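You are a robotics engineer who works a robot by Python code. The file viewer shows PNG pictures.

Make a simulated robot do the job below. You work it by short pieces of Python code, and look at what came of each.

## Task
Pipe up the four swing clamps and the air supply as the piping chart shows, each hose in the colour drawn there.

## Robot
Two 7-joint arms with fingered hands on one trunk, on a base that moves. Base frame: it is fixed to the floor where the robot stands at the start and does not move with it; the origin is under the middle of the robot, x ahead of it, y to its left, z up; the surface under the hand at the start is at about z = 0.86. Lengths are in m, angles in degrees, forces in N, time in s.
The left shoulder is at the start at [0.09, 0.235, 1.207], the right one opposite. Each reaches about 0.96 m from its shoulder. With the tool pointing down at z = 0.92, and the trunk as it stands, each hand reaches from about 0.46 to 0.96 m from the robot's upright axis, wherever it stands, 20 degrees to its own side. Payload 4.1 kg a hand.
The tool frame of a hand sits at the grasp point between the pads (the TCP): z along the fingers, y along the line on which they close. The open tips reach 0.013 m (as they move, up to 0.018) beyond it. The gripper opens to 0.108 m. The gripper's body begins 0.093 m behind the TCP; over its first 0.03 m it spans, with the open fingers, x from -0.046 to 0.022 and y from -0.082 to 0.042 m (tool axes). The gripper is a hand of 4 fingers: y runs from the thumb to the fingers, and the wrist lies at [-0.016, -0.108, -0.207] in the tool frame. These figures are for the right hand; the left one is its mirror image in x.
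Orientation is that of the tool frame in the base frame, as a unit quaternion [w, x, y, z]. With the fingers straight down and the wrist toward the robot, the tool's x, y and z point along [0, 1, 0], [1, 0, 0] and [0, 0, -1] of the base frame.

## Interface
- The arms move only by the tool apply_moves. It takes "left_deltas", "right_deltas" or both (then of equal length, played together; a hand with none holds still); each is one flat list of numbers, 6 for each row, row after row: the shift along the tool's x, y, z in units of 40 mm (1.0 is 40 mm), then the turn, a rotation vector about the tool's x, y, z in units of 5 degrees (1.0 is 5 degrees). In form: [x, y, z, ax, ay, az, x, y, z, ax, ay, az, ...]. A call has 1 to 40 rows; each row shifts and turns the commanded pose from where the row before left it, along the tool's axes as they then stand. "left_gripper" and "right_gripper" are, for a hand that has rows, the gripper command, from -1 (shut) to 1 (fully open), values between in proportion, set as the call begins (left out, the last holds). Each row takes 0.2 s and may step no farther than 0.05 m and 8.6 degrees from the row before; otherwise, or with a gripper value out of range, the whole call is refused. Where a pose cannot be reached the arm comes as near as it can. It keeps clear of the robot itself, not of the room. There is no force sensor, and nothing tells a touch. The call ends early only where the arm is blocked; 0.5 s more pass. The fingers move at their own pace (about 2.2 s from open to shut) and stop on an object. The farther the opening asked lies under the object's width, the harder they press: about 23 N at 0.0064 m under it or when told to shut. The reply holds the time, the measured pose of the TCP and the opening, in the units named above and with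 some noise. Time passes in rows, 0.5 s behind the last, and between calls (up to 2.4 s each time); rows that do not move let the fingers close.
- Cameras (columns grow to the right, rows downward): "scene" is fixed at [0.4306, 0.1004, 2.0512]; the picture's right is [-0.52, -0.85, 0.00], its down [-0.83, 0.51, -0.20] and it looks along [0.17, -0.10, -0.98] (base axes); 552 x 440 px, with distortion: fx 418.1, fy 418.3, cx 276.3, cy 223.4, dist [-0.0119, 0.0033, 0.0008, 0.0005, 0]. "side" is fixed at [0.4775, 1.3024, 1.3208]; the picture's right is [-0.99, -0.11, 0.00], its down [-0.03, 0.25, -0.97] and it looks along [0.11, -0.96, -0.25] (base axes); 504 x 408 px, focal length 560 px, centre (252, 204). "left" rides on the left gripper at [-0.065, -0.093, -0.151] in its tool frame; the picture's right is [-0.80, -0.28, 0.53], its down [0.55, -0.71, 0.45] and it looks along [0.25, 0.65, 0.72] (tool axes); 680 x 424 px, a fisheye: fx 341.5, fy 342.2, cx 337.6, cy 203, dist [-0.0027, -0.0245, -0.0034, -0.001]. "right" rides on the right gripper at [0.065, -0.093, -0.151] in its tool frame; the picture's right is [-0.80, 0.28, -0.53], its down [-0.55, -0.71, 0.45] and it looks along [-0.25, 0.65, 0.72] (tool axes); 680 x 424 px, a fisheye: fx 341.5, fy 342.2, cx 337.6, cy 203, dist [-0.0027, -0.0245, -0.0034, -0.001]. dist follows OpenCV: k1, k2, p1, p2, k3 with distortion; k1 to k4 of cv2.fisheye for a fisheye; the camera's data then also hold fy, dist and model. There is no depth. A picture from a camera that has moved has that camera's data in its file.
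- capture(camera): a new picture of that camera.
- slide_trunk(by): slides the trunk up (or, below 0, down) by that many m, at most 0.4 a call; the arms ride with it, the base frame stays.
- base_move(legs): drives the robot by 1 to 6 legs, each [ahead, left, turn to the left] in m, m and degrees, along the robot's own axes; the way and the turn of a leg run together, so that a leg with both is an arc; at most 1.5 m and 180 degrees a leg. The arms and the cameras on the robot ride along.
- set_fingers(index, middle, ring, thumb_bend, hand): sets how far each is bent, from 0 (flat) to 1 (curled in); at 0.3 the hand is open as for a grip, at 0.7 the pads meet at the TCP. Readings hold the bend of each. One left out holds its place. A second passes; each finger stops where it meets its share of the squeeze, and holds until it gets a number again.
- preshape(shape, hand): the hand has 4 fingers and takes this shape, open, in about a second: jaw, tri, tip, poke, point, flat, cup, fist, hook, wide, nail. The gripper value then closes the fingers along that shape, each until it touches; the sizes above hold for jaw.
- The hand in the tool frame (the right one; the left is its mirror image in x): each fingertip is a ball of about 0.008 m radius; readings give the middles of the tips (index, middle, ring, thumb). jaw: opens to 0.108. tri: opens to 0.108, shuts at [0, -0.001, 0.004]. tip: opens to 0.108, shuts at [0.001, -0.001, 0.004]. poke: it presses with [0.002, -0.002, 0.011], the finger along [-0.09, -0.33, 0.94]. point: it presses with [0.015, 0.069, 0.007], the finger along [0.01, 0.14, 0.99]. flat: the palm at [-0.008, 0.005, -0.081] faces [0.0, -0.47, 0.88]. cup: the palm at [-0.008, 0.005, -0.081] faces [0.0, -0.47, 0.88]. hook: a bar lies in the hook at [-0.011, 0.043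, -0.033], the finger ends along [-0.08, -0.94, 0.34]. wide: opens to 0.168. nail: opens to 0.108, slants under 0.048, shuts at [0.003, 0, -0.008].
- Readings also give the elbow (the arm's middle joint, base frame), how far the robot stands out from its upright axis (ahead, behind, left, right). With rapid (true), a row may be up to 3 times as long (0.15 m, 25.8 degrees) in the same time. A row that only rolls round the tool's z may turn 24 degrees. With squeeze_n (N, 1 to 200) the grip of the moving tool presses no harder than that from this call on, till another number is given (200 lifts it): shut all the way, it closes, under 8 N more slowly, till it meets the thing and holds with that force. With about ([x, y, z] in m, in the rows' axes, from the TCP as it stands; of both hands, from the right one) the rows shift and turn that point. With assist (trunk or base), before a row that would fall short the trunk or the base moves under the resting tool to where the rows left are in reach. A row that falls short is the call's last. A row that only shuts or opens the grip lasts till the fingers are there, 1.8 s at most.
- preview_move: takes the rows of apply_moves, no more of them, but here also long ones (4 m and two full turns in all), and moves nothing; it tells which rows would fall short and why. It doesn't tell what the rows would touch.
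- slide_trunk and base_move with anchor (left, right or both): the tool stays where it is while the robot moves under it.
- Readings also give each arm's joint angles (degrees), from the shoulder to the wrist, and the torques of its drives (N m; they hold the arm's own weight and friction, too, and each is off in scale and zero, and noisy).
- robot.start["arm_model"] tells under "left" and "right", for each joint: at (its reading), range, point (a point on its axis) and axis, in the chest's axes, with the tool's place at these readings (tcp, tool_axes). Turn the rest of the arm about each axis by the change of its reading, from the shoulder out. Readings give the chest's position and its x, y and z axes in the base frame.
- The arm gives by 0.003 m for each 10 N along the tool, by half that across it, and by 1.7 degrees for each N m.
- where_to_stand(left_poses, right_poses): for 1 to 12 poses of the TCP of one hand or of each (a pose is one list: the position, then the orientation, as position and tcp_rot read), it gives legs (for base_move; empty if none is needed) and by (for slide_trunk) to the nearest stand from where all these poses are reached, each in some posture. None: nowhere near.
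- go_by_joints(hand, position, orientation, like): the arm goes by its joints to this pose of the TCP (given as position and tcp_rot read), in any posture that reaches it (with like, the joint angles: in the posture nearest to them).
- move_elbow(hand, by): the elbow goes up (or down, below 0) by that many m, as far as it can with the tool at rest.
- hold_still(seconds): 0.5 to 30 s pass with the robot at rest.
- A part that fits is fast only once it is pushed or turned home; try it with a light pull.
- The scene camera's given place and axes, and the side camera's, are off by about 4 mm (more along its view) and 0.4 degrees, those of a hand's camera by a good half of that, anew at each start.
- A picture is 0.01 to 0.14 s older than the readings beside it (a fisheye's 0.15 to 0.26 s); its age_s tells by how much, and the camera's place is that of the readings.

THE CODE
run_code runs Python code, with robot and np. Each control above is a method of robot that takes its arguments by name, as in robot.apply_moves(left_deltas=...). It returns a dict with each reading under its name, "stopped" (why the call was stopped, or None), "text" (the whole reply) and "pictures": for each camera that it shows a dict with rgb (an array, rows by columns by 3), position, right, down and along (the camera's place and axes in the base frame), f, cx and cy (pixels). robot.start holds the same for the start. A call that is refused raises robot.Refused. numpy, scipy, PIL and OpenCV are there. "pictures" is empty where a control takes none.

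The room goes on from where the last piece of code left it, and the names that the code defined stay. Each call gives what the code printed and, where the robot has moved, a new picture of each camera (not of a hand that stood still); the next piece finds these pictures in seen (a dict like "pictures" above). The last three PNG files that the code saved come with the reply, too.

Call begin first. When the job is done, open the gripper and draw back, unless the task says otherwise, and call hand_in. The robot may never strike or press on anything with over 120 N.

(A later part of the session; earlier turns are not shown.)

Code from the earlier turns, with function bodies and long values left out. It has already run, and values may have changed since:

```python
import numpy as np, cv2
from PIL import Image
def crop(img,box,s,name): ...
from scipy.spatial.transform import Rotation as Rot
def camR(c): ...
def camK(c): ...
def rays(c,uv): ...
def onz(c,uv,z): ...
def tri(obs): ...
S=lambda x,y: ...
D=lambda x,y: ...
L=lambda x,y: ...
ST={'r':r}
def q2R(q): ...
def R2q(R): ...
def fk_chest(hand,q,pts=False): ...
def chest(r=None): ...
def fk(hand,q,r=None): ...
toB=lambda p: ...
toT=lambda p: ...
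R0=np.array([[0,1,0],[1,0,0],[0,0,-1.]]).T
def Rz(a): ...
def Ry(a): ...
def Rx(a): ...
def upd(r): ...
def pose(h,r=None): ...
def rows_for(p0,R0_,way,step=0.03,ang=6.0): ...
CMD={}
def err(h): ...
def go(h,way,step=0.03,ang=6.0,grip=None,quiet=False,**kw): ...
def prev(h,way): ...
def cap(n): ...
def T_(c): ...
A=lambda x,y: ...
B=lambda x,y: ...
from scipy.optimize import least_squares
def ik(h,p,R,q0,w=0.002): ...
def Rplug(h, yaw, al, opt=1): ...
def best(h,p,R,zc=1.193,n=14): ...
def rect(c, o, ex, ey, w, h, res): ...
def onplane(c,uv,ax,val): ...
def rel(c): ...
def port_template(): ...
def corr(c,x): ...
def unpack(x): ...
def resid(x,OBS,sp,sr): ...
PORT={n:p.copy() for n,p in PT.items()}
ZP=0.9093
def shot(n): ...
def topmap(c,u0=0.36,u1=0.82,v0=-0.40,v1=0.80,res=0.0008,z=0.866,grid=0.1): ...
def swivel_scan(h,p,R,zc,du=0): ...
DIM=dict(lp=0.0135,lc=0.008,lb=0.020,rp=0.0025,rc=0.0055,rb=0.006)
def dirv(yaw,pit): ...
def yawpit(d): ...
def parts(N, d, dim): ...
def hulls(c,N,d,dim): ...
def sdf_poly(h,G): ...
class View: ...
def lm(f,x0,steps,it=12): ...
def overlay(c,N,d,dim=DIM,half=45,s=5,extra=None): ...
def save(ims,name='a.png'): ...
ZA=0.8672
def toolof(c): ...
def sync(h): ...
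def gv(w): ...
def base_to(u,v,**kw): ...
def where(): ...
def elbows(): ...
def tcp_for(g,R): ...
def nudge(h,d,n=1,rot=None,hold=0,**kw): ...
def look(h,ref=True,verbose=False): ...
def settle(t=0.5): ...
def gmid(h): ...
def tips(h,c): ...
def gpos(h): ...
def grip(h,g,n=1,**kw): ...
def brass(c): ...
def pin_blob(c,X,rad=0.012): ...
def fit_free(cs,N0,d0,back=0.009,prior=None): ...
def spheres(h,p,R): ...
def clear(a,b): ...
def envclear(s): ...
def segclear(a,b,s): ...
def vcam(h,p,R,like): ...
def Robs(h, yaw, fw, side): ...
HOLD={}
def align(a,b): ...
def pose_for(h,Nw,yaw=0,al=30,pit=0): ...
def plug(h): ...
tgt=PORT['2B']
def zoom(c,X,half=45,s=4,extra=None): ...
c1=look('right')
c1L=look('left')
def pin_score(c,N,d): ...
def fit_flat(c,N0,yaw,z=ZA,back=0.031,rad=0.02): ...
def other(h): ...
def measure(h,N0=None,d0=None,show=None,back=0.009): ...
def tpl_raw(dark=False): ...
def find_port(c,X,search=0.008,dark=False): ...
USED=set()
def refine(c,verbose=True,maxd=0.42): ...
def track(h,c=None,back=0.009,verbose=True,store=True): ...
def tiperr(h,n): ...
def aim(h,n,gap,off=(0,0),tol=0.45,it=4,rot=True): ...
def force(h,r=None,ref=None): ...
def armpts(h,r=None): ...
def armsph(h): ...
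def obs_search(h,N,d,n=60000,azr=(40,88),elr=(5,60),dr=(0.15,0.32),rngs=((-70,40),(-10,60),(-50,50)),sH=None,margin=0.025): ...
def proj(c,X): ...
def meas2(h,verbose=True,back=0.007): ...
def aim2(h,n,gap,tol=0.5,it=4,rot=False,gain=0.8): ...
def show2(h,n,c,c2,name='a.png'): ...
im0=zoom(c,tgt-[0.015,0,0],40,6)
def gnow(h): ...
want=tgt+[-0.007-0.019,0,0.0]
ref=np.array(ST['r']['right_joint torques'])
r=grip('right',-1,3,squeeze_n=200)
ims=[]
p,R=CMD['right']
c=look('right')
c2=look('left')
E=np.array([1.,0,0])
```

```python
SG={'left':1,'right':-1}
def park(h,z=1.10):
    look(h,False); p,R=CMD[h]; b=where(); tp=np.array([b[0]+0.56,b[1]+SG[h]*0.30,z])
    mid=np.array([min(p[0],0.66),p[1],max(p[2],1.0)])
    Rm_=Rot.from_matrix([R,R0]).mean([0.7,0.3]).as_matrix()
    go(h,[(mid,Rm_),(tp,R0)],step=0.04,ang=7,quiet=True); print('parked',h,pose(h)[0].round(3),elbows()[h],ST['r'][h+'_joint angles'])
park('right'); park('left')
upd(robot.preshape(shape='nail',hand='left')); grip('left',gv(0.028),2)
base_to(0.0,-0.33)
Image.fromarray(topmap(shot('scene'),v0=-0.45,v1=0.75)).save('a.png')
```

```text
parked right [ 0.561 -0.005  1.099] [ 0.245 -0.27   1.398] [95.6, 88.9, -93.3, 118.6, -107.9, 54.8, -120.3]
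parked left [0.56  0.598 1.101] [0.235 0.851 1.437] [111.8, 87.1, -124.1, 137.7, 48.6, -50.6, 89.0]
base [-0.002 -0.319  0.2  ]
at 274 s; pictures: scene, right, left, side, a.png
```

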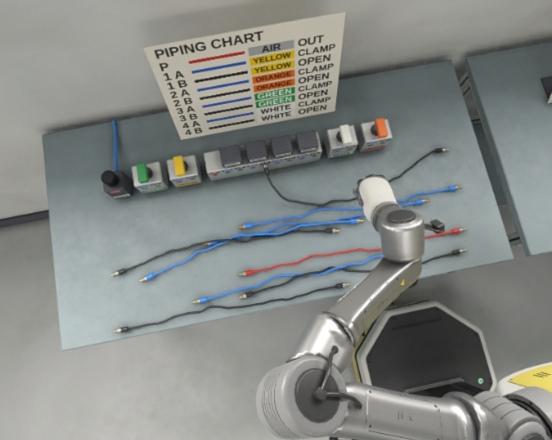

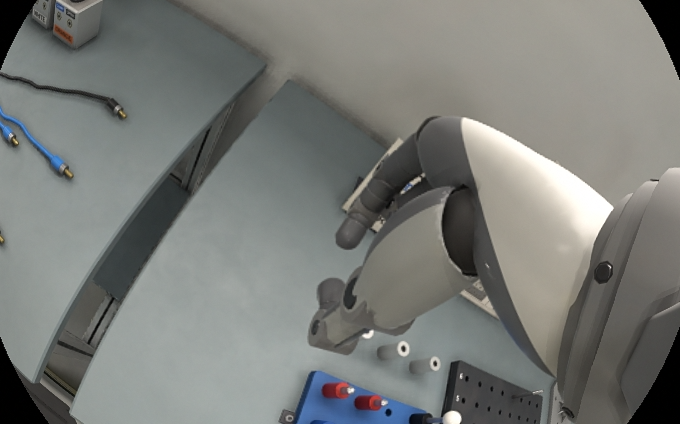

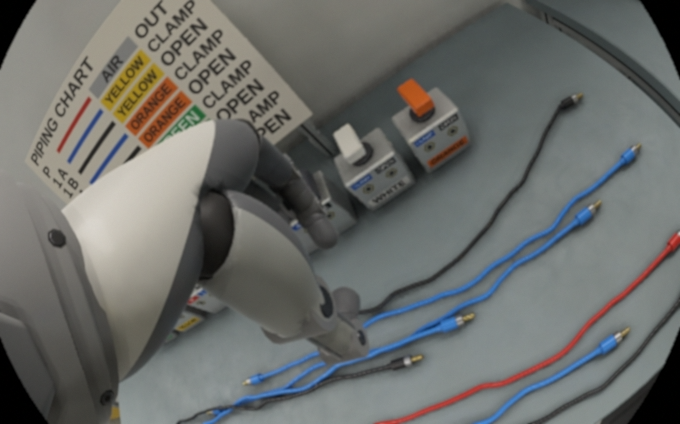

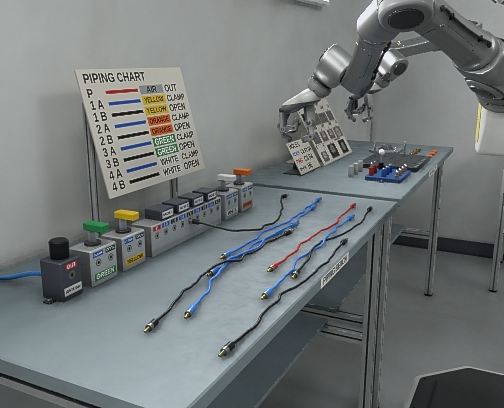

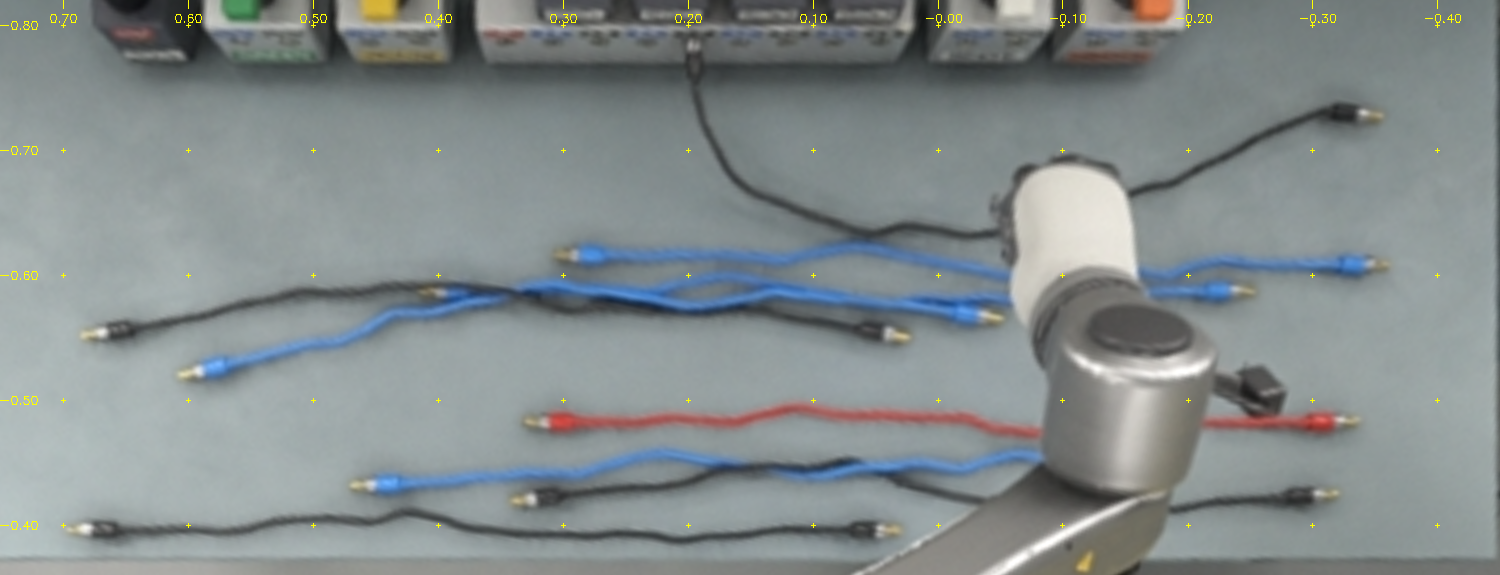

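```python
AL=28; GB=0.017
G0s={'right':np.array([0.002,0,-0.008]),'left':np.array([-0.002,0,-0.008])}
def gpos(h): return CMD[h][0]+CMD[h][1]@G0s[h]
def tcpg(h,g,R): return np.asarray(g,float)-R@G0s[h]
def check(h,w,minc=0.008):
    t=prev(h,w); ok=t.startswith('every')
    if not ok: print(t[:500])
    cl_=min(envclear(spheres(h,*a))[2:].min() for a in w)
    if cl_<minc: print('clearance',round(cl_,4))
    return ok and cl_>=minc
PK={}
def hover(h,N,yaw,al=None,w=0.026,z=ZA,first=True):
    al=al or AL; N=np.r_[N[:2],z]; look(h,False)
    if first:
        R=Rplug(h,yaw,al); g=N-dirv(yaw,0)*(GB+0.035)+[0,0,0.05]; way=[(tcpg(h,g+[0,0,0.04],R),R),(tcpg(h,g,R),R)]
        if not check(h,way): raise Exception('no way')
        r=go(h,way,step=0.035,ang=7,grip=gv(w),quiet=True); settle()
        if r['stopped']: raise Exception('stopped')
        c=look(h); N,yaw,q=fit_flat(c,N,yaw,z); print('far fit',N,round(yaw,1),q); im0=overlay(c,N,dirv(yaw,0),half=55,s=4)
        if q<0.35: save([im0]); raise Exception('bad fit')
    else: im0=np.zeros((440,4,3),np.uint8)
    R=Rplug(h,yaw,al); g=N-dirv(yaw,0)*GB+[0,0,0.016]
    go(h,[(tcpg(h,g+[0,0,0.015],R),R),(tcpg(h,g,R),R)],step=0.015,quiet=True,grip=gv(w)); settle()
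    c=look(h); N2,yaw2,q=fit_flat(c,N,yaw,z,back=0.014,rad=0.008); print('near fit',N2,round(yaw2,1),q,'elbow',elbows()[h],ST['r'][h+'_joint angles'])
    if q>0.4 and np.linalg.norm(N2-N)<0.004 and abs(yaw2-yaw)<8: N=N2; yaw=(yaw+yaw2)/2
    else: print('near fit not used')
    save([im0,overlay(c,N,dirv(yaw,0),half=55,s=4,extra=tips(h,c))]); PK[h]=(N,yaw,al)
hover('left',[0.729,-0.344],-97)
```

```text
far fit [ 0.7226 -0.3449  0.8672] -98.0 0.62
near fit [ 0.7216 -0.3432  0.8672] -97.5 0.69 elbow [0.441 0.044 1.195] [73.0, 36.5, -100.9, 84.6, 29.1, -23.1, 111.1]
at 280 s; pictures: scene, left, side, a.png
```

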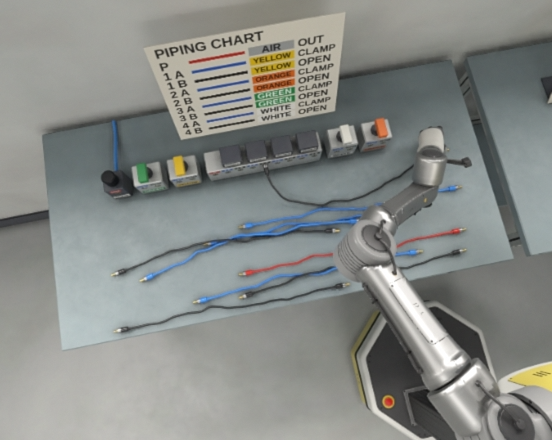

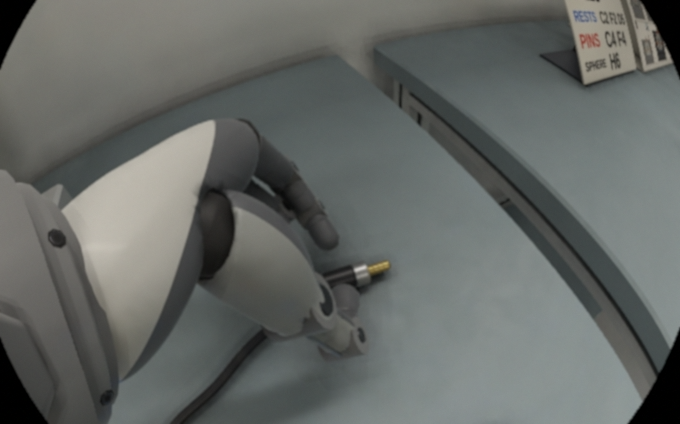

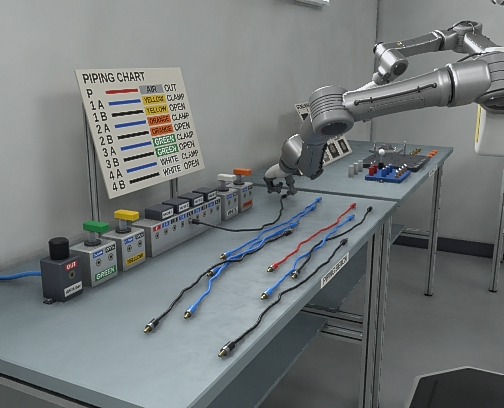

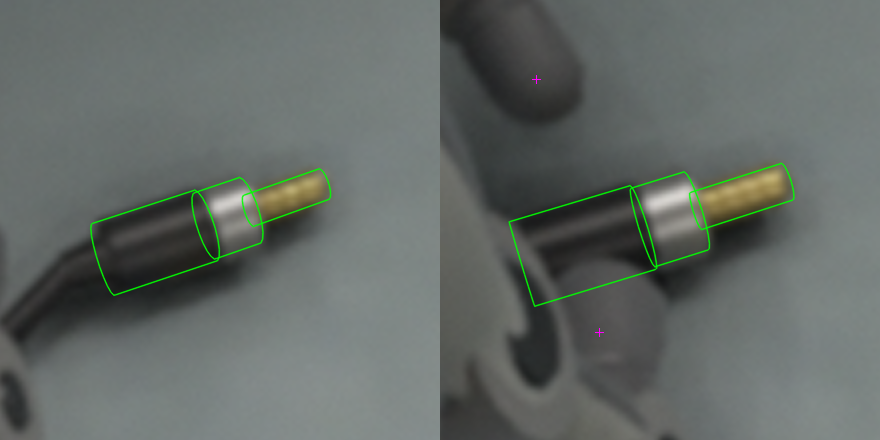

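```python
def tq(h): return np.array(ST['r'][h+'_joint torques'])
def force(h,ref):
    r=ST['r']; q=r[h+'_joint angles']; T,TR_,Ps,As=fk_chest(h,q,True); J=np.cross(As,T-Ps)
    W=np.array([.3,.3,.5,.5,2,2,2]); return np.linalg.lstsq(J*W[:,None],(tq(h)-ref)*W,rcond=None)[0]
PRI={'left':dict(y=-0.0003,dz=-0.0010,pit=0.0),'right':dict(y=-0.0005,dz=-0.0010,pit=0.0)}
ALH={}
def inhand(h,c=None,verbose=True):
    c,q=track(h,c,verbose=False)
    if q==0: return c,0
    p,R=toolof(c); N1,d1=p+R@HOLD[h][0],R@HOLD[h][1]
    sx=-SG[h]; a=np.radians(ALH[h]); f=np.array([sx*np.cos(a),0,np.sin(a)]); up=np.array([sx*np.sin(a),0,-np.cos(a)]); ey=np.array([0,1.,0])
    m0=np.array([sx*0.0015,PRI[h]['y'],-0.0085])+up*PRI[h]['dz']
    U=proj(c,[N1+d1*0.012,N1-d1*0.006,N1]); e=U[0]-U[1]; e/=np.linalg.norm(e); nn=np.array([e[1],-e[0]])
    def mk(x):
        d=f+ey*np.radians(x[3])+up*np.radians(x[4]); d/=np.linalg.norm(d); return m0+ey*x[1]+up*x[2]+d*x[0],d
    def res(x):
        n,d=mk(x); V=proj(c,p+np.array([n+d*0.012,n-d*0.006,n])@R.T)-U
        return np.r_[V[0]@nn/0.15,V[1]@nn/0.3,V[2]@e/0.3,x[1]/0.0005,x[2]/0.0007,x[3]/2.0,(x[4]-PRI[h]['pit'])/3.0]
    s=least_squares(res,[GB,0,0,0,0],x_scale=[.001,.001,.001,1,1]); HOLD[h]=mk(s.x)
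    if verbose: print('inhand ahead,y,up mm',(s.x[:3]*1000).round(1),'yaw,pit',s.x[3:].round(1),'iou',round(q,2),'w',ST['r'][h+'_grip_width'])
    return c,q
def grab(h,sq=14,zs=ZA,lift=0.018):
    N,yaw,al=PK[h]; R=Rplug(h,yaw,al); g=N-dirv(yaw,0)*GB; ALH[h]=al
    look(h); go(h,[(tcpg(h,[g[0],g[1],zs+0.007],R),R)],step=0.006,quiet=True); settle(); look(h); ref=tq(h)
    go(h,[(tcpg(h,[g[0],g[1],zs],R),R)],step=0.005,quiet=True); settle(); look(h); F=force(h,ref)
    for k in range(2):
        if F[2]<-2.5: break
        nudge(h,[0,0,-0.0012]); settle(); look(h); F=force(h,ref)
    print('down',((gpos(h)-g)*1000).round(1),'F',F.round(1))
    r=grip(h,-1,3,squeeze_n=8); settle(); look(h); print('shut w',r[h+'_grip_width'])
    p,R=CMD[h]; go(h,[(p+[0,0,lift],R)],step=0.006,quiet=True)
    grip(h,-1,2,squeeze_n=sq); settle()
    sx=-SG[h]; a=np.radians(al); f=np.array([sx*np.cos(a),0,np.sin(a)]); HOLD[h]=(G0s[h]+f*GB+[0,-0.0005,0.001],f)
    c,q=inhand(h); save([overlay(c,*plug(h),half=50,s=5,extra=tips(h,c))],'b.png'); return q
grab('left')
grip('left',-1,2,squeeze_n=200); settle(); inhand('left'); settle(6); c,q=inhand('left'); save([overlay(c,*plug('left'),half=50,s=5,extra=tips('left',c))],'c.png')
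```

```text
down [-2.2 -1.   2.3] F [-0.6 -0.1 -4.8]
shut w 0.0114
inhand ahead,y,up mm [17.8 -0.2 -0.3] yaw,pit [-0.7 -0.9] iou 0.67 w 0.0096
inhand ahead,y,up mm [18.1 -0.3 -0.3] yaw,pit [-2.  -2.7] iou 0.7 w 0.0083
inhand ahead,y,up mm [17.9 -0.3 -0.4] yaw,pit [-1.6 -2.1] iou 0.69 w 0.0075
at 294 s; pictures: scene, left, side, b.png, c.png
```

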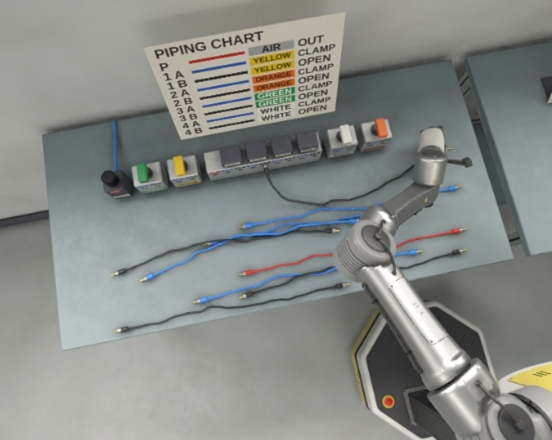

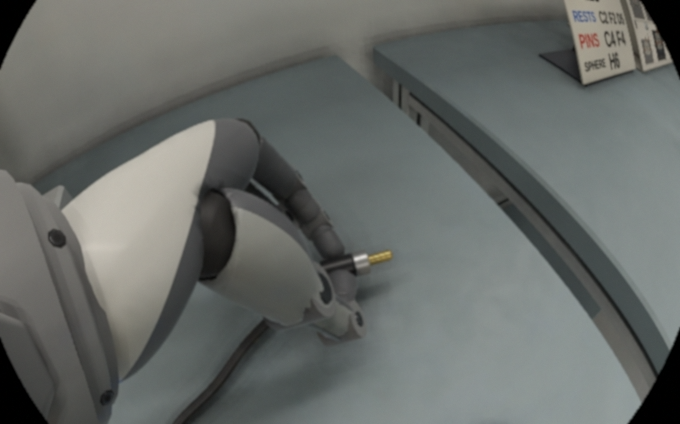

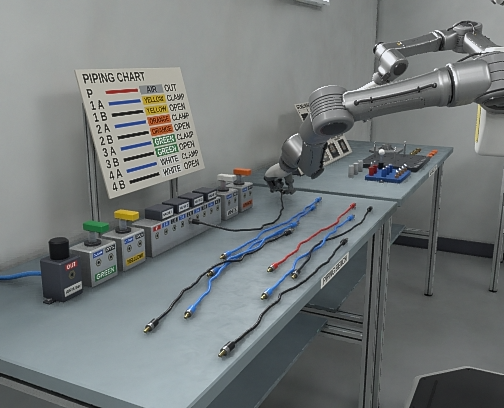

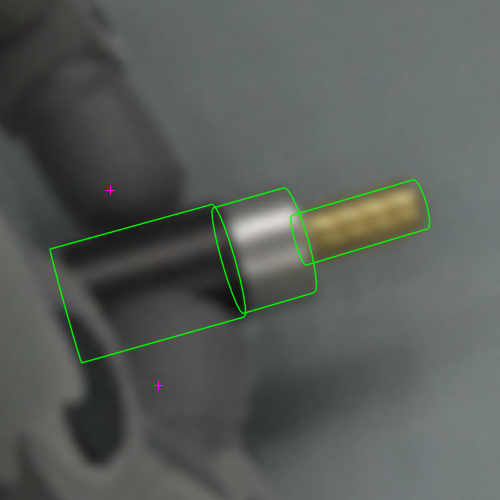

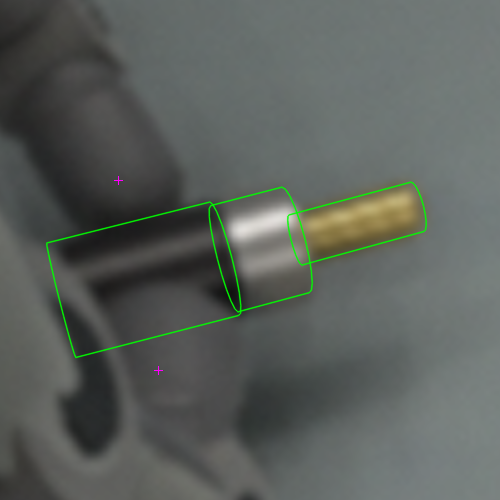

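```python
E=np.array([1.,0,0])
def carry(h,n,mid=None,zc=0.925):
    look(h); N,d=plug(h); y0=yawpit(d)[0]; t=PORT[n]; al=ALH[h]
    if mid is None: mid=[[min(0.685,(N[0]+0.70)/2),(N[1]+t[1])/2,zc,y0/2]]
    w=[pose_for(h,[N[0],N[1],max(N[2],zc-0.015)],y0,al)]+[pose_for(h,m[:3],m[3],al) for m in mid]+[pose_for(h,t+[-0.06,0,zc-ZP],0,al),pose_for(h,t+[-0.026,0,0],0,al)]
    if not check(h,w): raise Exception('no way')
    r=go(h,w,step=0.02,ang=5,quiet=True); settle()
    if r['stopped']: raise Exception('stopped')
    c=look(h,verbose=True); c,q=inhand(h,c); print('tip',tiperr(h,n).round(1),elbows()[h],ST['r'][h+'_joint angles'])
    save([overlay(c,*plug(h),half=55,s=5,extra=[t])],'c.png')
    if q<0.4: raise Exception('plug not seen')
def aim(h,n,gap,off=(0,0),tol=0.5,it=3,rot=False):
    for i in range(it+1):
        e=tiperr(h,n)-[-gap*1000,off[0],off[1]]; N,d=plug(h)
        if (np.abs(e[1:]).max()<tol and abs(e[0])<1.0 and not(rot and i==0)) or i==it: break
        if rot and i==0:
            R=align(d,E)@CMD[h][1]; p=PORT[n]+[-gap-DIM['lp'],off[0]/1000,off[1]/1000]-R@HOLD[h][0]
        else: R=CMD[h][1]; p=CMD[h][0]-e/1000*(0.65 if i>0 else 1)
        go(h,[(p,R)],step=0.005,ang=3,quiet=True); settle(); look(h)
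    print('  aim',i,tiperr(h,n).round(1),np.round(yawpit(plug(h)[1]),1))
REF={}
def enter(h,n,offs=(0,-1.8,1.8,-3.6,3.6),base=(0,0)):
    aim(h,n,0.007,off=base,rot=True,it=1); c,q=inhand(h)
    ray=(PORT[n]-c['position'])[1:]; ray=-ray/np.linalg.norm(ray); ims=[]
    for o in offs:
        off=np.array(base)+ray*o
        aim(h,n,0.0025,off=off); REF[h]=tq(h); e0=tiperr(h,n)
        nudge(h,[0.004-e0[0]/1000,0,0],n=5); settle(); c=look(h); F=force(h,REF[h]); e=tiperr(h,n); dep=e[0]-0.13*F[0]
        print('try',o,'tip',e.round(1),'F',F.round(1),'depth',round(dep,1)); ims.append(overlay(c,*plug(h),half=38,s=4,extra=[PORT[n]]))
        if dep>1.3 and F[0]<6.5: save(ims,'a.png'); return True
        nudge(h,[-0.007,0,0],n=3); settle(); c=look(h); inhand(h,c)
    save(ims,'a.png'); return False
carry('left','OO')
print(enter('left','OO'))
```

```text
left ['OC', 'OO'] shift mm [ 2.  -1.3 -0.1] deg [-0.    0.07  0.02] res 0.1
inhand ahead,y,up mm [18.2 -0.6 -0.7] yaw,pit [-2.  -2.6] iou 0.79 w 0.0078
tip [-9.6 -2.5 -1.2] [0.419 0.014 1.108] [59.6, 28.3, -75.1, 86.5, 28.2, -107.5, 168.9]
  aim 1 [-7.5  0.7  0.2] [-0.   0.1]
inhand ahead,y,up mm [18.2 -0.7 -0.8] yaw,pit [-1.7 -2.2] iou 0.76 w 0.0073
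  aim 1 [-2.6  0.5  0.3] [0.3 0.4]
try 0 tip [3.5 1.  0.8] F [ 2.4  2.6 -0.1] depth 3.2
True
at 305 s; pictures: scene, left, side, c.png, a.png
```

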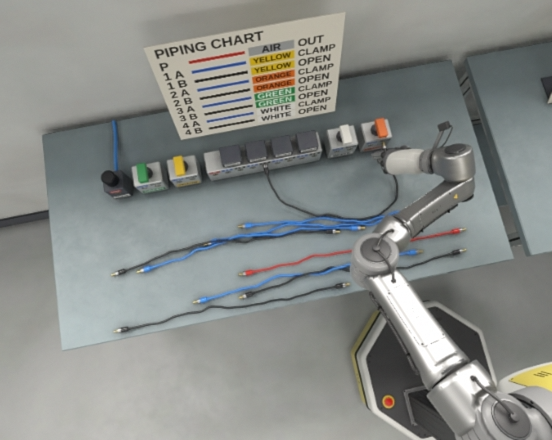

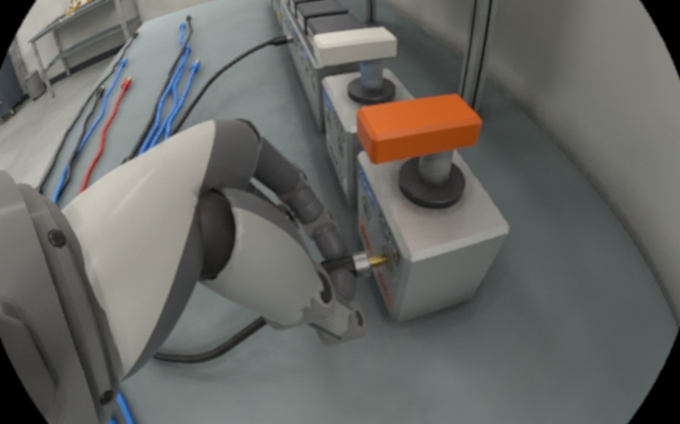

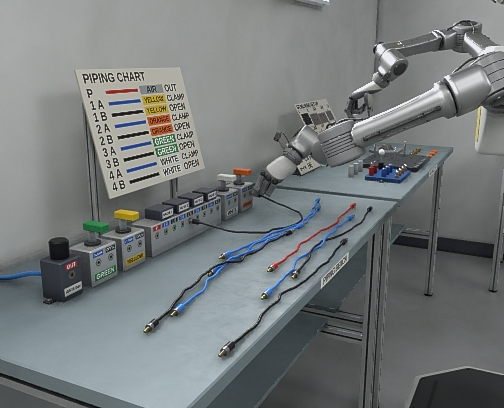

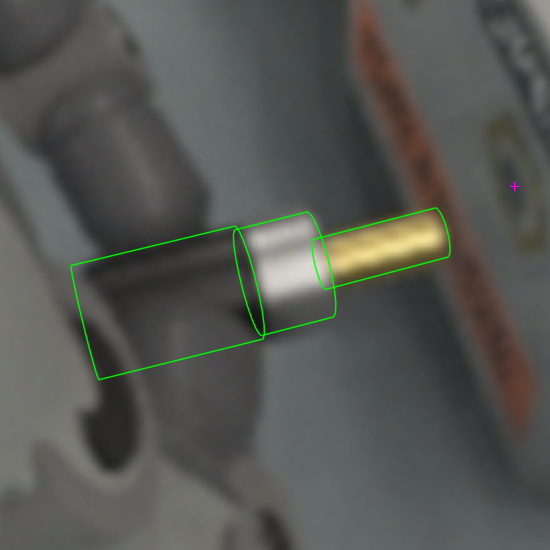

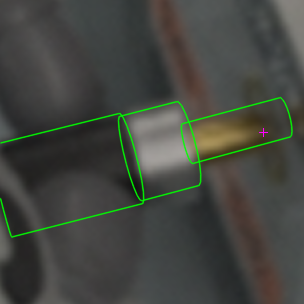

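```python
def home(h,n,Fmax=23):
    t=PORT[n]; grip(h,-1,2,squeeze_n=200); ims=[]; ok=False
    for k in range(14):
        F=force(h,REF[h]); lat=np.array([0,*np.where(np.abs(F[1:])>2.5,-np.clip(F[1:],-4,4)/5000,0)])
        nudge(h,lat+[0.003 if k<2 else 0.002,0,0],n=2); settle(); c=look(h); F=force(h,REF[h]); e=tiperr(h,n); dep=e[0]-0.11*F[0]
        print(' push',k,e.round(1),'F',F.round(1),'depth',round(dep,1),'w',ST['r'][h+'_grip_width']); ims.append(overlay(c,*plug(h),half=38,s=4,extra=[t]))
        if dep>12.3 and F[0]>19: ok=True; break
        if F[0]>Fmax+4 or e[0]>19: break
    save(ims[-5:],'a.png'); return ok
def pull(h,n,Fp=4):
    t=PORT[n]; F=force(h,REF[h]); nudge(h,[-max(0,F[0])/2400,0,0],n=3); settle()
    for k in range(6):
        c=look(h); F=force(h,REF[h]); e=tiperr(h,n)
        if F[0]<-Fp or e[0]<10: break
        nudge(h,[-0.0016,0,0],n=2); settle()
    print(' pull',e.round(1),'F',F.round(1)); im=overlay(c,t,E,half=38,s=5)
    nudge(h,[-min(F[0],0)/2400,0,0]); settle(); return im,F[0]<-Fp*0.8
def release(h,n,im=None,w=0.020):
    t=PORT[n]; grip(h,gv(w),2); settle(); look(h); p,R=CMD[h]
    go(h,[(p+[-0.002,0,0.022],R),(p+[-0.02,0,0.045],R),(p+[-0.045,0,0.05],R)],step=0.01,quiet=True); settle(); USED.add(n)
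    c=look(h); save(([im] if im is not None else [])+[overlay(c,t,E,half=38,s=5),zoom(c,t-[0.005,0,0],38,5)],'b.png')
ok=home('left','OO'); print(ok)
if ok:
    im,held=pull('left','OO'); print(held)
    if held: release('left','OO',im)
```

```text
push 0 [5.2 0.8 0.4] F [ 6.2  3.  -0. ] depth 4.6 w 0.0072
 push 1 [ 7.6 -0.2  0.7] F [ 9.1  2.9 -2.5] depth 6.6 w 0.0078
 push 2 [ 8.5 -0.7  1.6] F [12.1  0.9 -1.2] depth 7.1 w 0.0075
 push 3 [10.4 -0.3  2. ] F [13.3  2.9 -1.4] depth 8.9 w 0.0076
 push 4 [11.3 -0.5  1.8] F [14.9  0.5 -1.1] depth 9.7 w 0.0076
 push 5 [14.9 -0.4  1.8] F [11.8  0.9 -2. ] depth 13.6 w 0.0079
 push 6 [15.1  0.6  2.6] F [18.2  3.1 -2.6] depth 13.1 w 0.0078
 push 7 [14.9 -0.9  4.2] F [16.   2.2 -2.3] depth 13.1 w 0.0078
 push 8 [16.1 -0.1  3. ] F [21.2 -0.6 -2.2] depth 13.8 w 0.0077
True
 pull [15.1 -0.8  3.7] F [-4.3  2.7 -2.4]
True
at 327 s; pictures: scene, left, side, a.png, b.png
```

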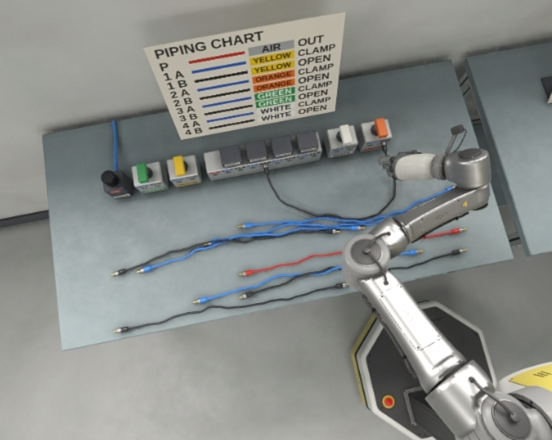

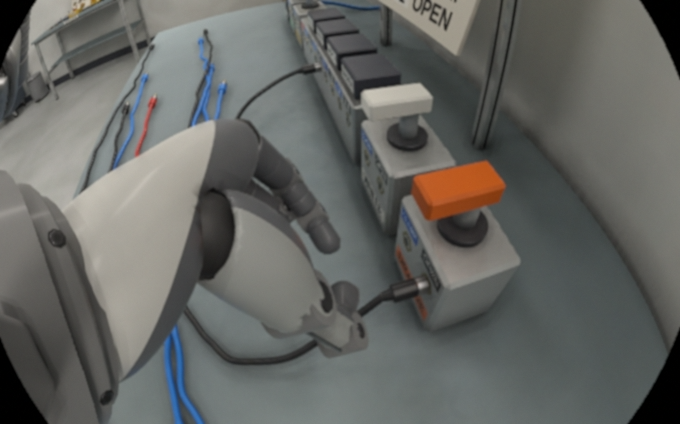

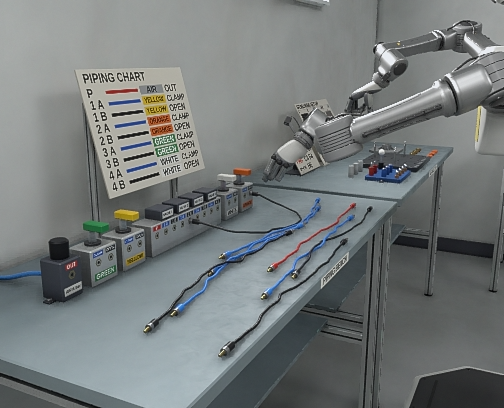

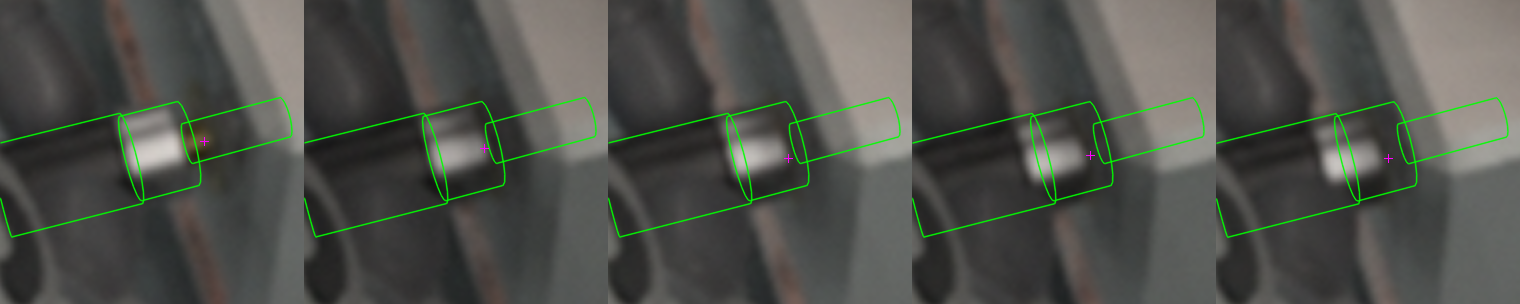

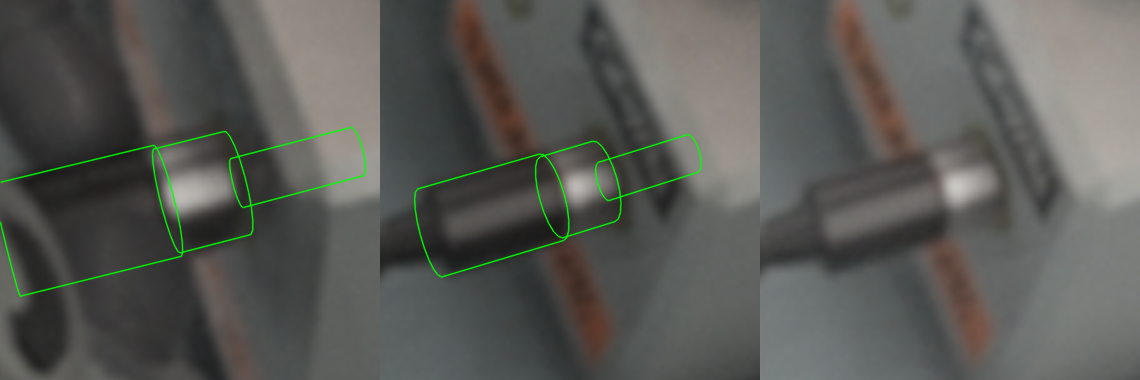

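```python
park('left')
q=np.array(ST['r']['left_joint angles']); like=q.copy(); like[4]-=180; like[5]*=-1; like[6]-=180; print(q,like)
p,R=toolof(c1); g=tips('right',c1).mean(0)
gz=np.array([0.6779,0.3309,0.8672])-dirv(90.868,0)*0.0165
def unz(c,X,half,s,xy):
    ce=proj(c,X)[0]; x0,y0=(ce-half).round().astype(int); return (np.array(xy)+0.5)/s+[x0-0.5,y0-0.5]
gz=np.array([0.6781,0.3309,0.8672])-dirv(93.1357,0)*0.0165
X,e=tri([(c1,(317,319)),(c1L,unz(c1L,gz,50,5,(452,362)))]); print('thumb dip hinge',R.T@(X-p),e)
save([zoom(c1,gz,85,4),zoom(c1L,gz,85,4)])
print(proj(c1,gz),proj(c1L,gz))
Image.fromarray(topmap(shot('scene'),v0=-0.45,v1=0.75)).save('b.png')
```

```text
parked left [ 0.557 -0.018  1.098] [0.233 0.268 1.337] [68.2, 87.7, -71.5, 138.7, 53.0, -66.2, 78.2]
[ 68.2  87.7 -71.5 138.7  53.  -66.2  78.2] [  68.2   87.7  -71.5  138.7 -127.    66.2 -101.8]
thumb dip hinge [ 0.0058 -0.0376 -0.0146] [array([ 0.5, -0.7]), array([0.3, 0.5])]
[[339.7363 263.4427]] [[555.6093 158.0364]]
at 331 s; pictures: scene, left, side, a.png, b.png
```

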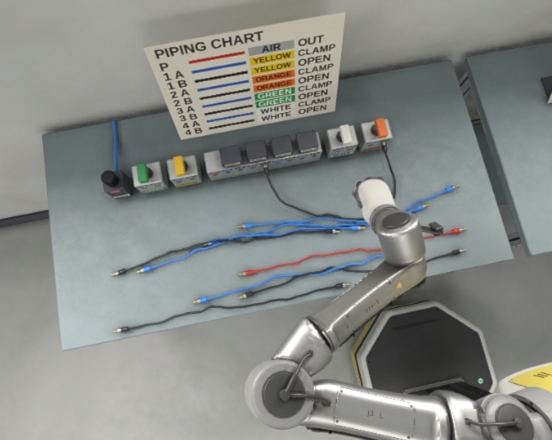

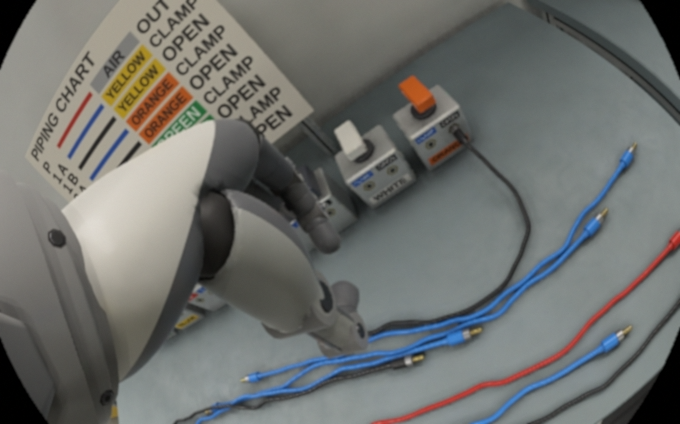

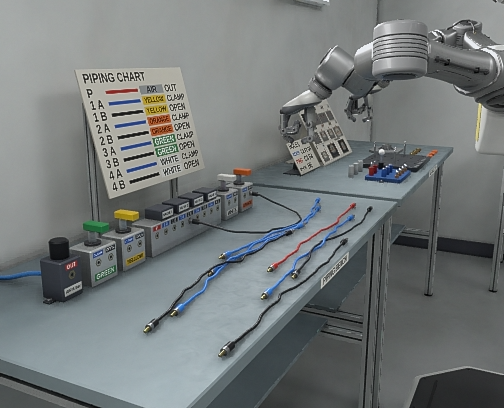

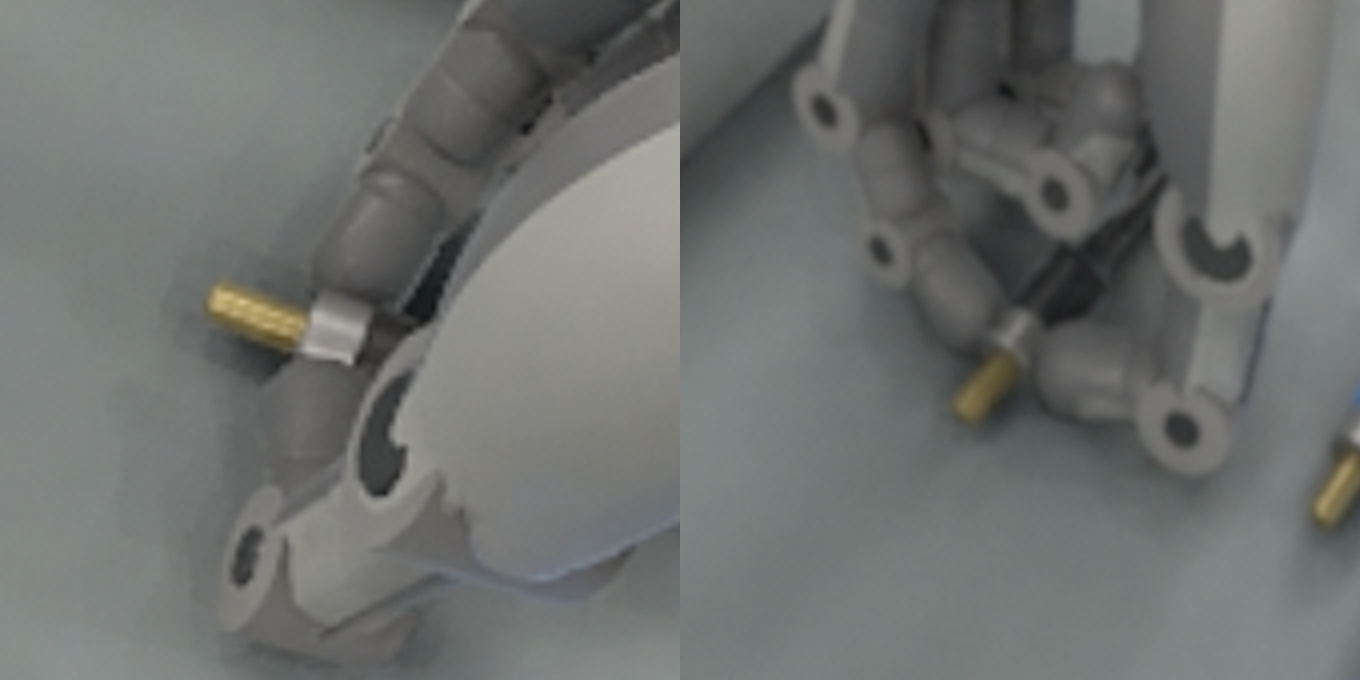

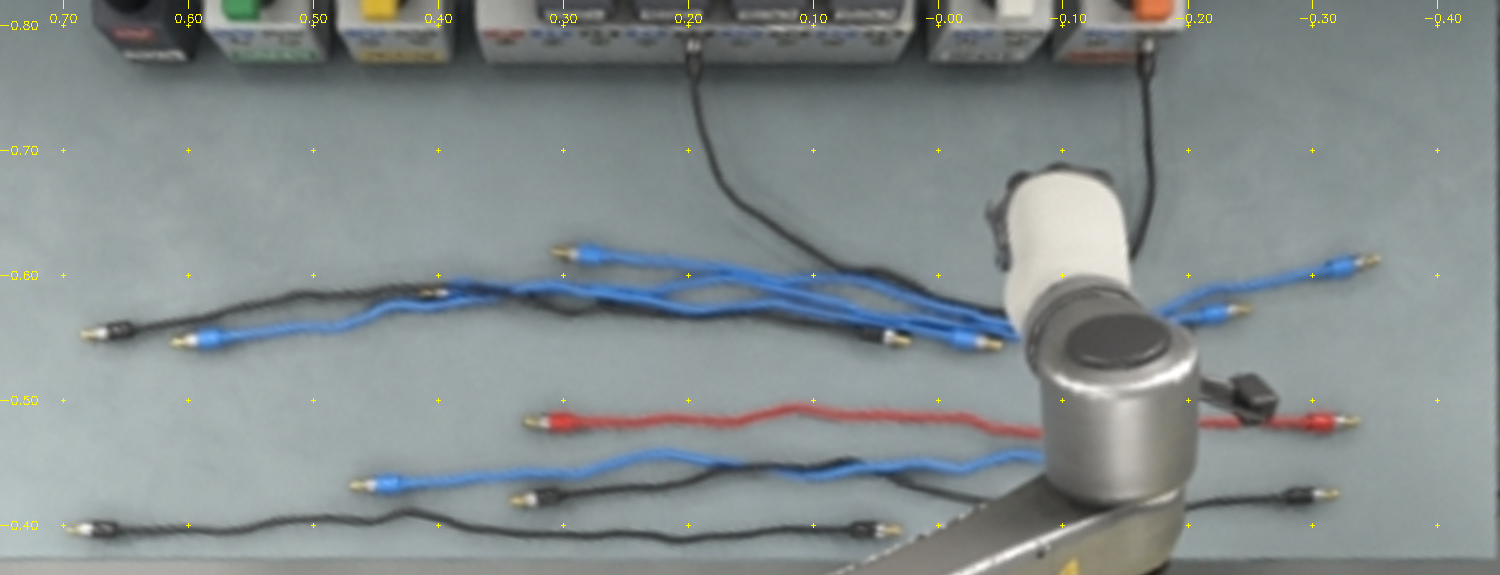

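```python
r=upd(robot.go_by_joints(hand='left',position=ST['r']['left_position'],orientation=ST['r']['left_tcp_rot'],like=[float(x) for x in like])); print(r['left_joint angles'],elbows())
ROLL={'left':0,'right':0}
def pose_for(h,Nw,yaw=0,al=30,pit=0,roll=0):
    # roll>0 lifts the thumb side
    n,d=HOLD[h]; R=Rplug(h,0,al); R=align(R@d,dirv(0,pit))@R; R=Rz(yaw)@Rx(-SG[h]*roll)@R
    return np.asarray(Nw,float)-R@n,R
print(pose_for('left',[0,0,0],0,28,roll=28)[1]@[0,-1,0],pose_for('right',[0,0,0],0,28,roll=28)[1]@[0,-1,0])
def carry(h,n,mid=None,zc=0.93,roll=0):
    look(h); N,d=plug(h); y0=yawpit(d)[0]; t=PORT[n]; al=ALH[h]
    if mid is None: mid=[[min(0.68,(N[0]+0.70)/2),(N[1]+t[1])/2,zc,y0/2]]
    w=[pose_for(h,[N[0],N[1],max(N[2],zc-0.015)],y0,al)]+[pose_for(h,m[:3],m[3],al,roll=roll*(i+1)/(len(mid)+1)) for i,m in enumerate(mid)]+[pose_for(h,t+[-0.06,0,zc-ZP],0,al,roll=roll),pose_for(h,t+[-0.026,0,0],0,al,roll=roll)]
    if not check(h,w): raise Exception('no way')
    r=go(h,w,step=0.02,ang=5,quiet=True); settle()
    if r['stopped']: raise Exception('stopped')
    c=look(h,verbose=True); c,q=inhand(h,c); print('tip',tiperr(h,n).round(1),elbows()[h],ST['r'][h+'_joint angles'])
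    save([overlay(c,*plug(h),half=55,s=5,extra=[t])],'c.png')
    if q<0.4: raise Exception('plug not seen')
def home(h,n,Fmax=23):
    t=PORT[n]; grip(h,-1,2,squeeze_n=200); ims=[]; ok=False
    for k in range(14):
        F=force(h,REF[h]); lat=np.array([0,*np.where(np.abs(F[1:])>4,-np.clip(F[1:],-4,4)/6000,0)])
        nudge(h,lat+[0.003 if k<3 else 0.002,0,0],n=2); settle(); c=look(h); F=force(h,REF[h]); e=tiperr(h,n); dep=e[0]-0.11*F[0]
        print(' push',k,e.round(1),'F',F.round(1),'depth',round(dep,1),'w',ST['r'][h+'_grip_width']); ims.append(overlay(c,*plug(h),half=38,s=4,extra=[t]))
        if dep>12.3 and F[0]>18: ok=True; break
        if F[0]>Fmax+4 or e[0]>19: break
    save(ims[-4:],'a.png'); return ok
hover('left',[0.606,-0.343],-77)
```

```text
[76.3, 87.2, -69.9, 118.8, -109.9, 62.3, -123.1] {'left': array([0.244, 0.259, 1.359]), 'right': array([ 0.244, -0.889,  1.402])}
[ 0.0294 -0.8823  0.4698] [0.0105 0.8827 0.4697]
far fit [ 0.6062 -0.3404  0.8672] -79.1 0.58
near fit [ 0.6067 -0.3406  0.8672] -80.4 0.61 elbow [0.403 0.079 1.136] [58.5, 38.7, -71.1, 103.0, -153.2, 61.0, -73.2]
at 341 s; pictures: scene, left, side, a.png
```

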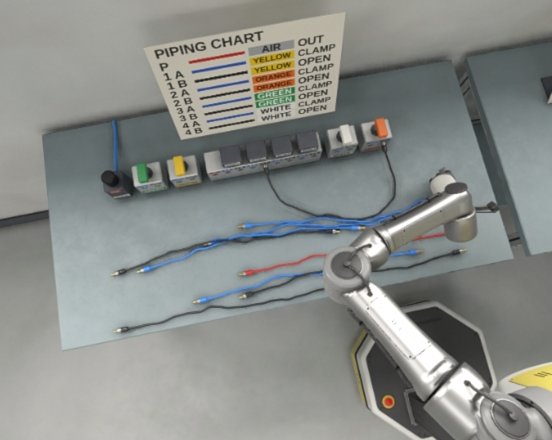

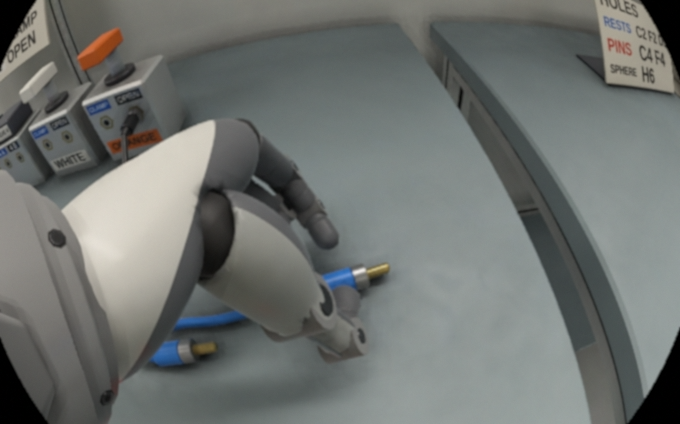

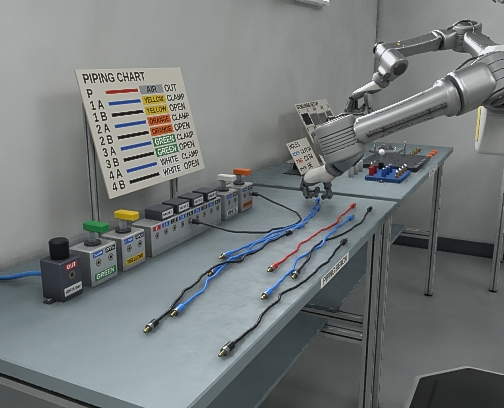

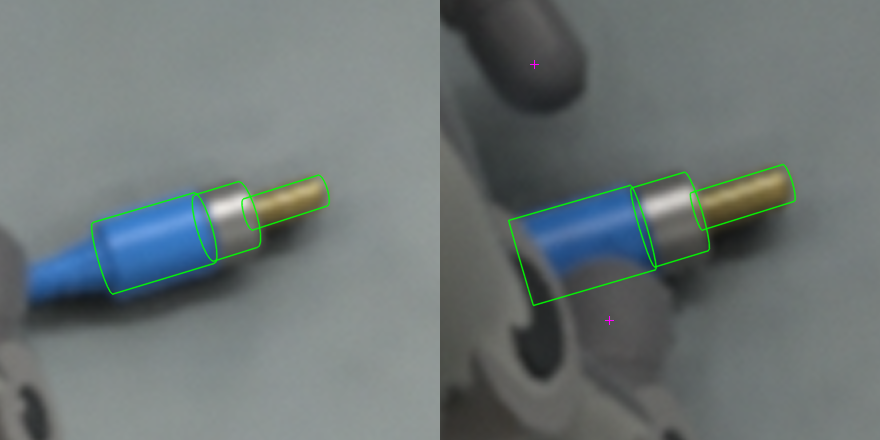

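```python
def elbow_up(h,z=1.27):
    e=elbows()[h][2]
    if e<z-0.03: upd(robot.move_elbow(hand=h,by=float(z-e))); settle(); look(h); print('elbow',elbows()[h],ST['r'][h+'_joint angles'])
elbow_up('left')
q=grab('left')
if q>0.4: carry('left','OC',roll=28,mid=[[0.64,-0.24,0.94,-45],[0.68,-0.14,0.945,-10]],zc=0.94)
```

```text
elbow [0.458 0.021 1.262] [83.2, 36.2, -101.9, 102.7, -152.1, 51.9, -43.0]
down [-0.2 -0.2  3.1] F [  0.8  -0.8 -10.4]
shut w 0.0143
inhand ahead,y,up mm [18.3 -0.3 -0.4] yaw,pit [-0.3 -0.4] iou 0.64 w 0.01
left ['4B', 'WC', 'WO', 'OC'] shift mm [ 0.9 -0.5  1. ] deg [-0.01  0.05  0.02] res 0.24
inhand ahead,y,up mm [18.3 -0.5 -0.6] yaw,pit [1.1 1.4] iou 0.75 w 0.009
tip [-10.2   0.2   1.3] [0.423 0.101 1.254] [76.6, 48.0, -88.8, 79.6, -116.0, 64.8, -17.5]
at 357 s; pictures: scene, left, side, b.png, c.png
```

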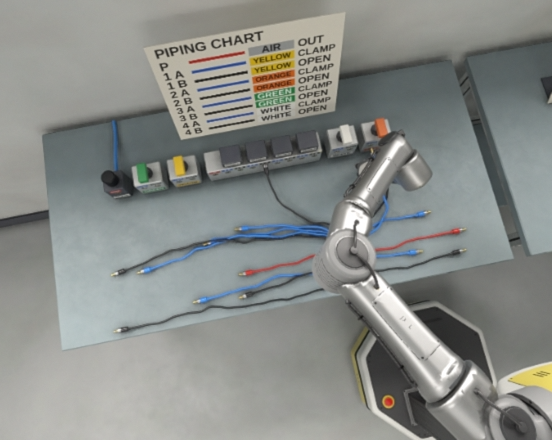

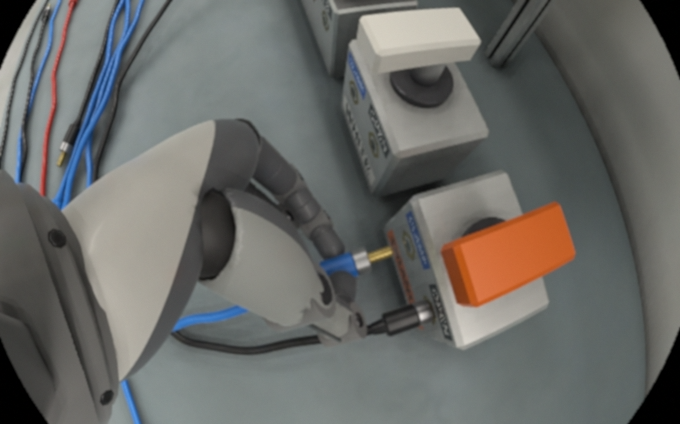

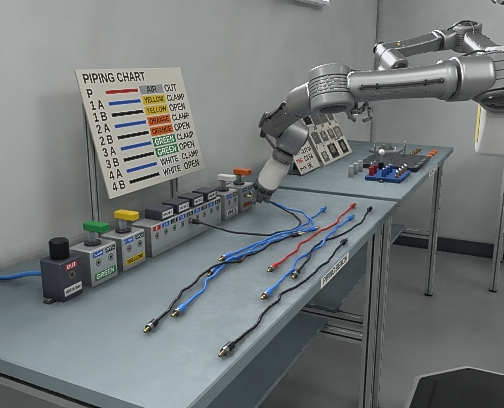

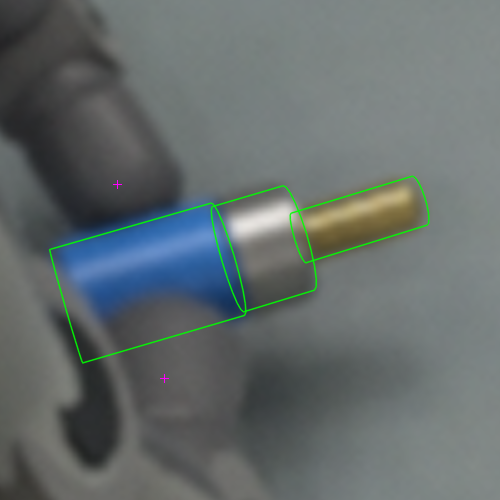

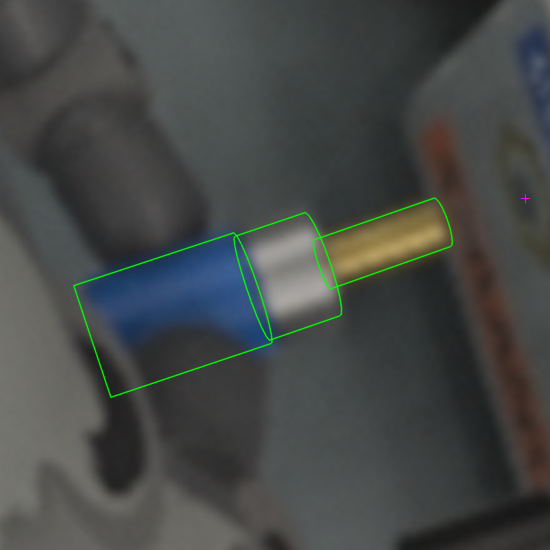

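```python
def finish(h,n,**kw):
    if not enter(h,n,**kw): print('NOT ENTERED'); return False
    if not home(h,n): print('NOT HOME'); return False
    im,held=pull(h,n)
    if not held: print('NOT HELD'); save([im],'b.png'); return False
    release(h,n,im); print('DONE',n); return True
finish('left','OC')
```

```text
aim 1 [-7.6 -0.8 -0.5] [0.3 0. ]
inhand ahead,y,up mm [18.4 -0.6 -0.6] yaw,pit [1.4 1.8] iou 0.74 w 0.009
  aim 1 [-2.2 -0.4  0.1] [0.7 0.2]
try 0 tip [ 3.1 -0.1  0.3] F [ 2.2 -0.9  0.2] depth 2.9
 push 0 [5.4 0.6 0.7] F [ 4.9  0.1 -0.4] depth 4.9 w 0.0098
 push 1 [7.9 0.2 0. ] F [ 4.8 -0.5 -0.3] depth 7.3 w 0.0099
 push 2 [ 9.3 -0.   0.7] F [10.  -2.3 -1.4] depth 8.2 w 0.01
 push 3 [9.9 0.4 0.9] F [11.  -1.5 -0.8] depth 8.7 w 0.0097
 push 4 [10.7  0.1  1.6] F [12.2 -1.3 -0.2] depth 9.3 w 0.0101
 push 5 [15.   0.9  0.5] F [ 9.5 -1.   0.2] depth 13.9 w 0.0101
 push 6 [15.5  0.9  0.8] F [13.9 -1.2 -0.7] depth 13.9 w 0.01
 push 7 [14.8  0.2  0.8] F [20.8 -0.2 -2.4] depth 12.6 w 0.0105
 pull [14.   0.1  2.6] F [-4.1 -0.5 -2.5]
DONE OC
at 388 s; pictures: scene, left, side, a.png, b.png
```

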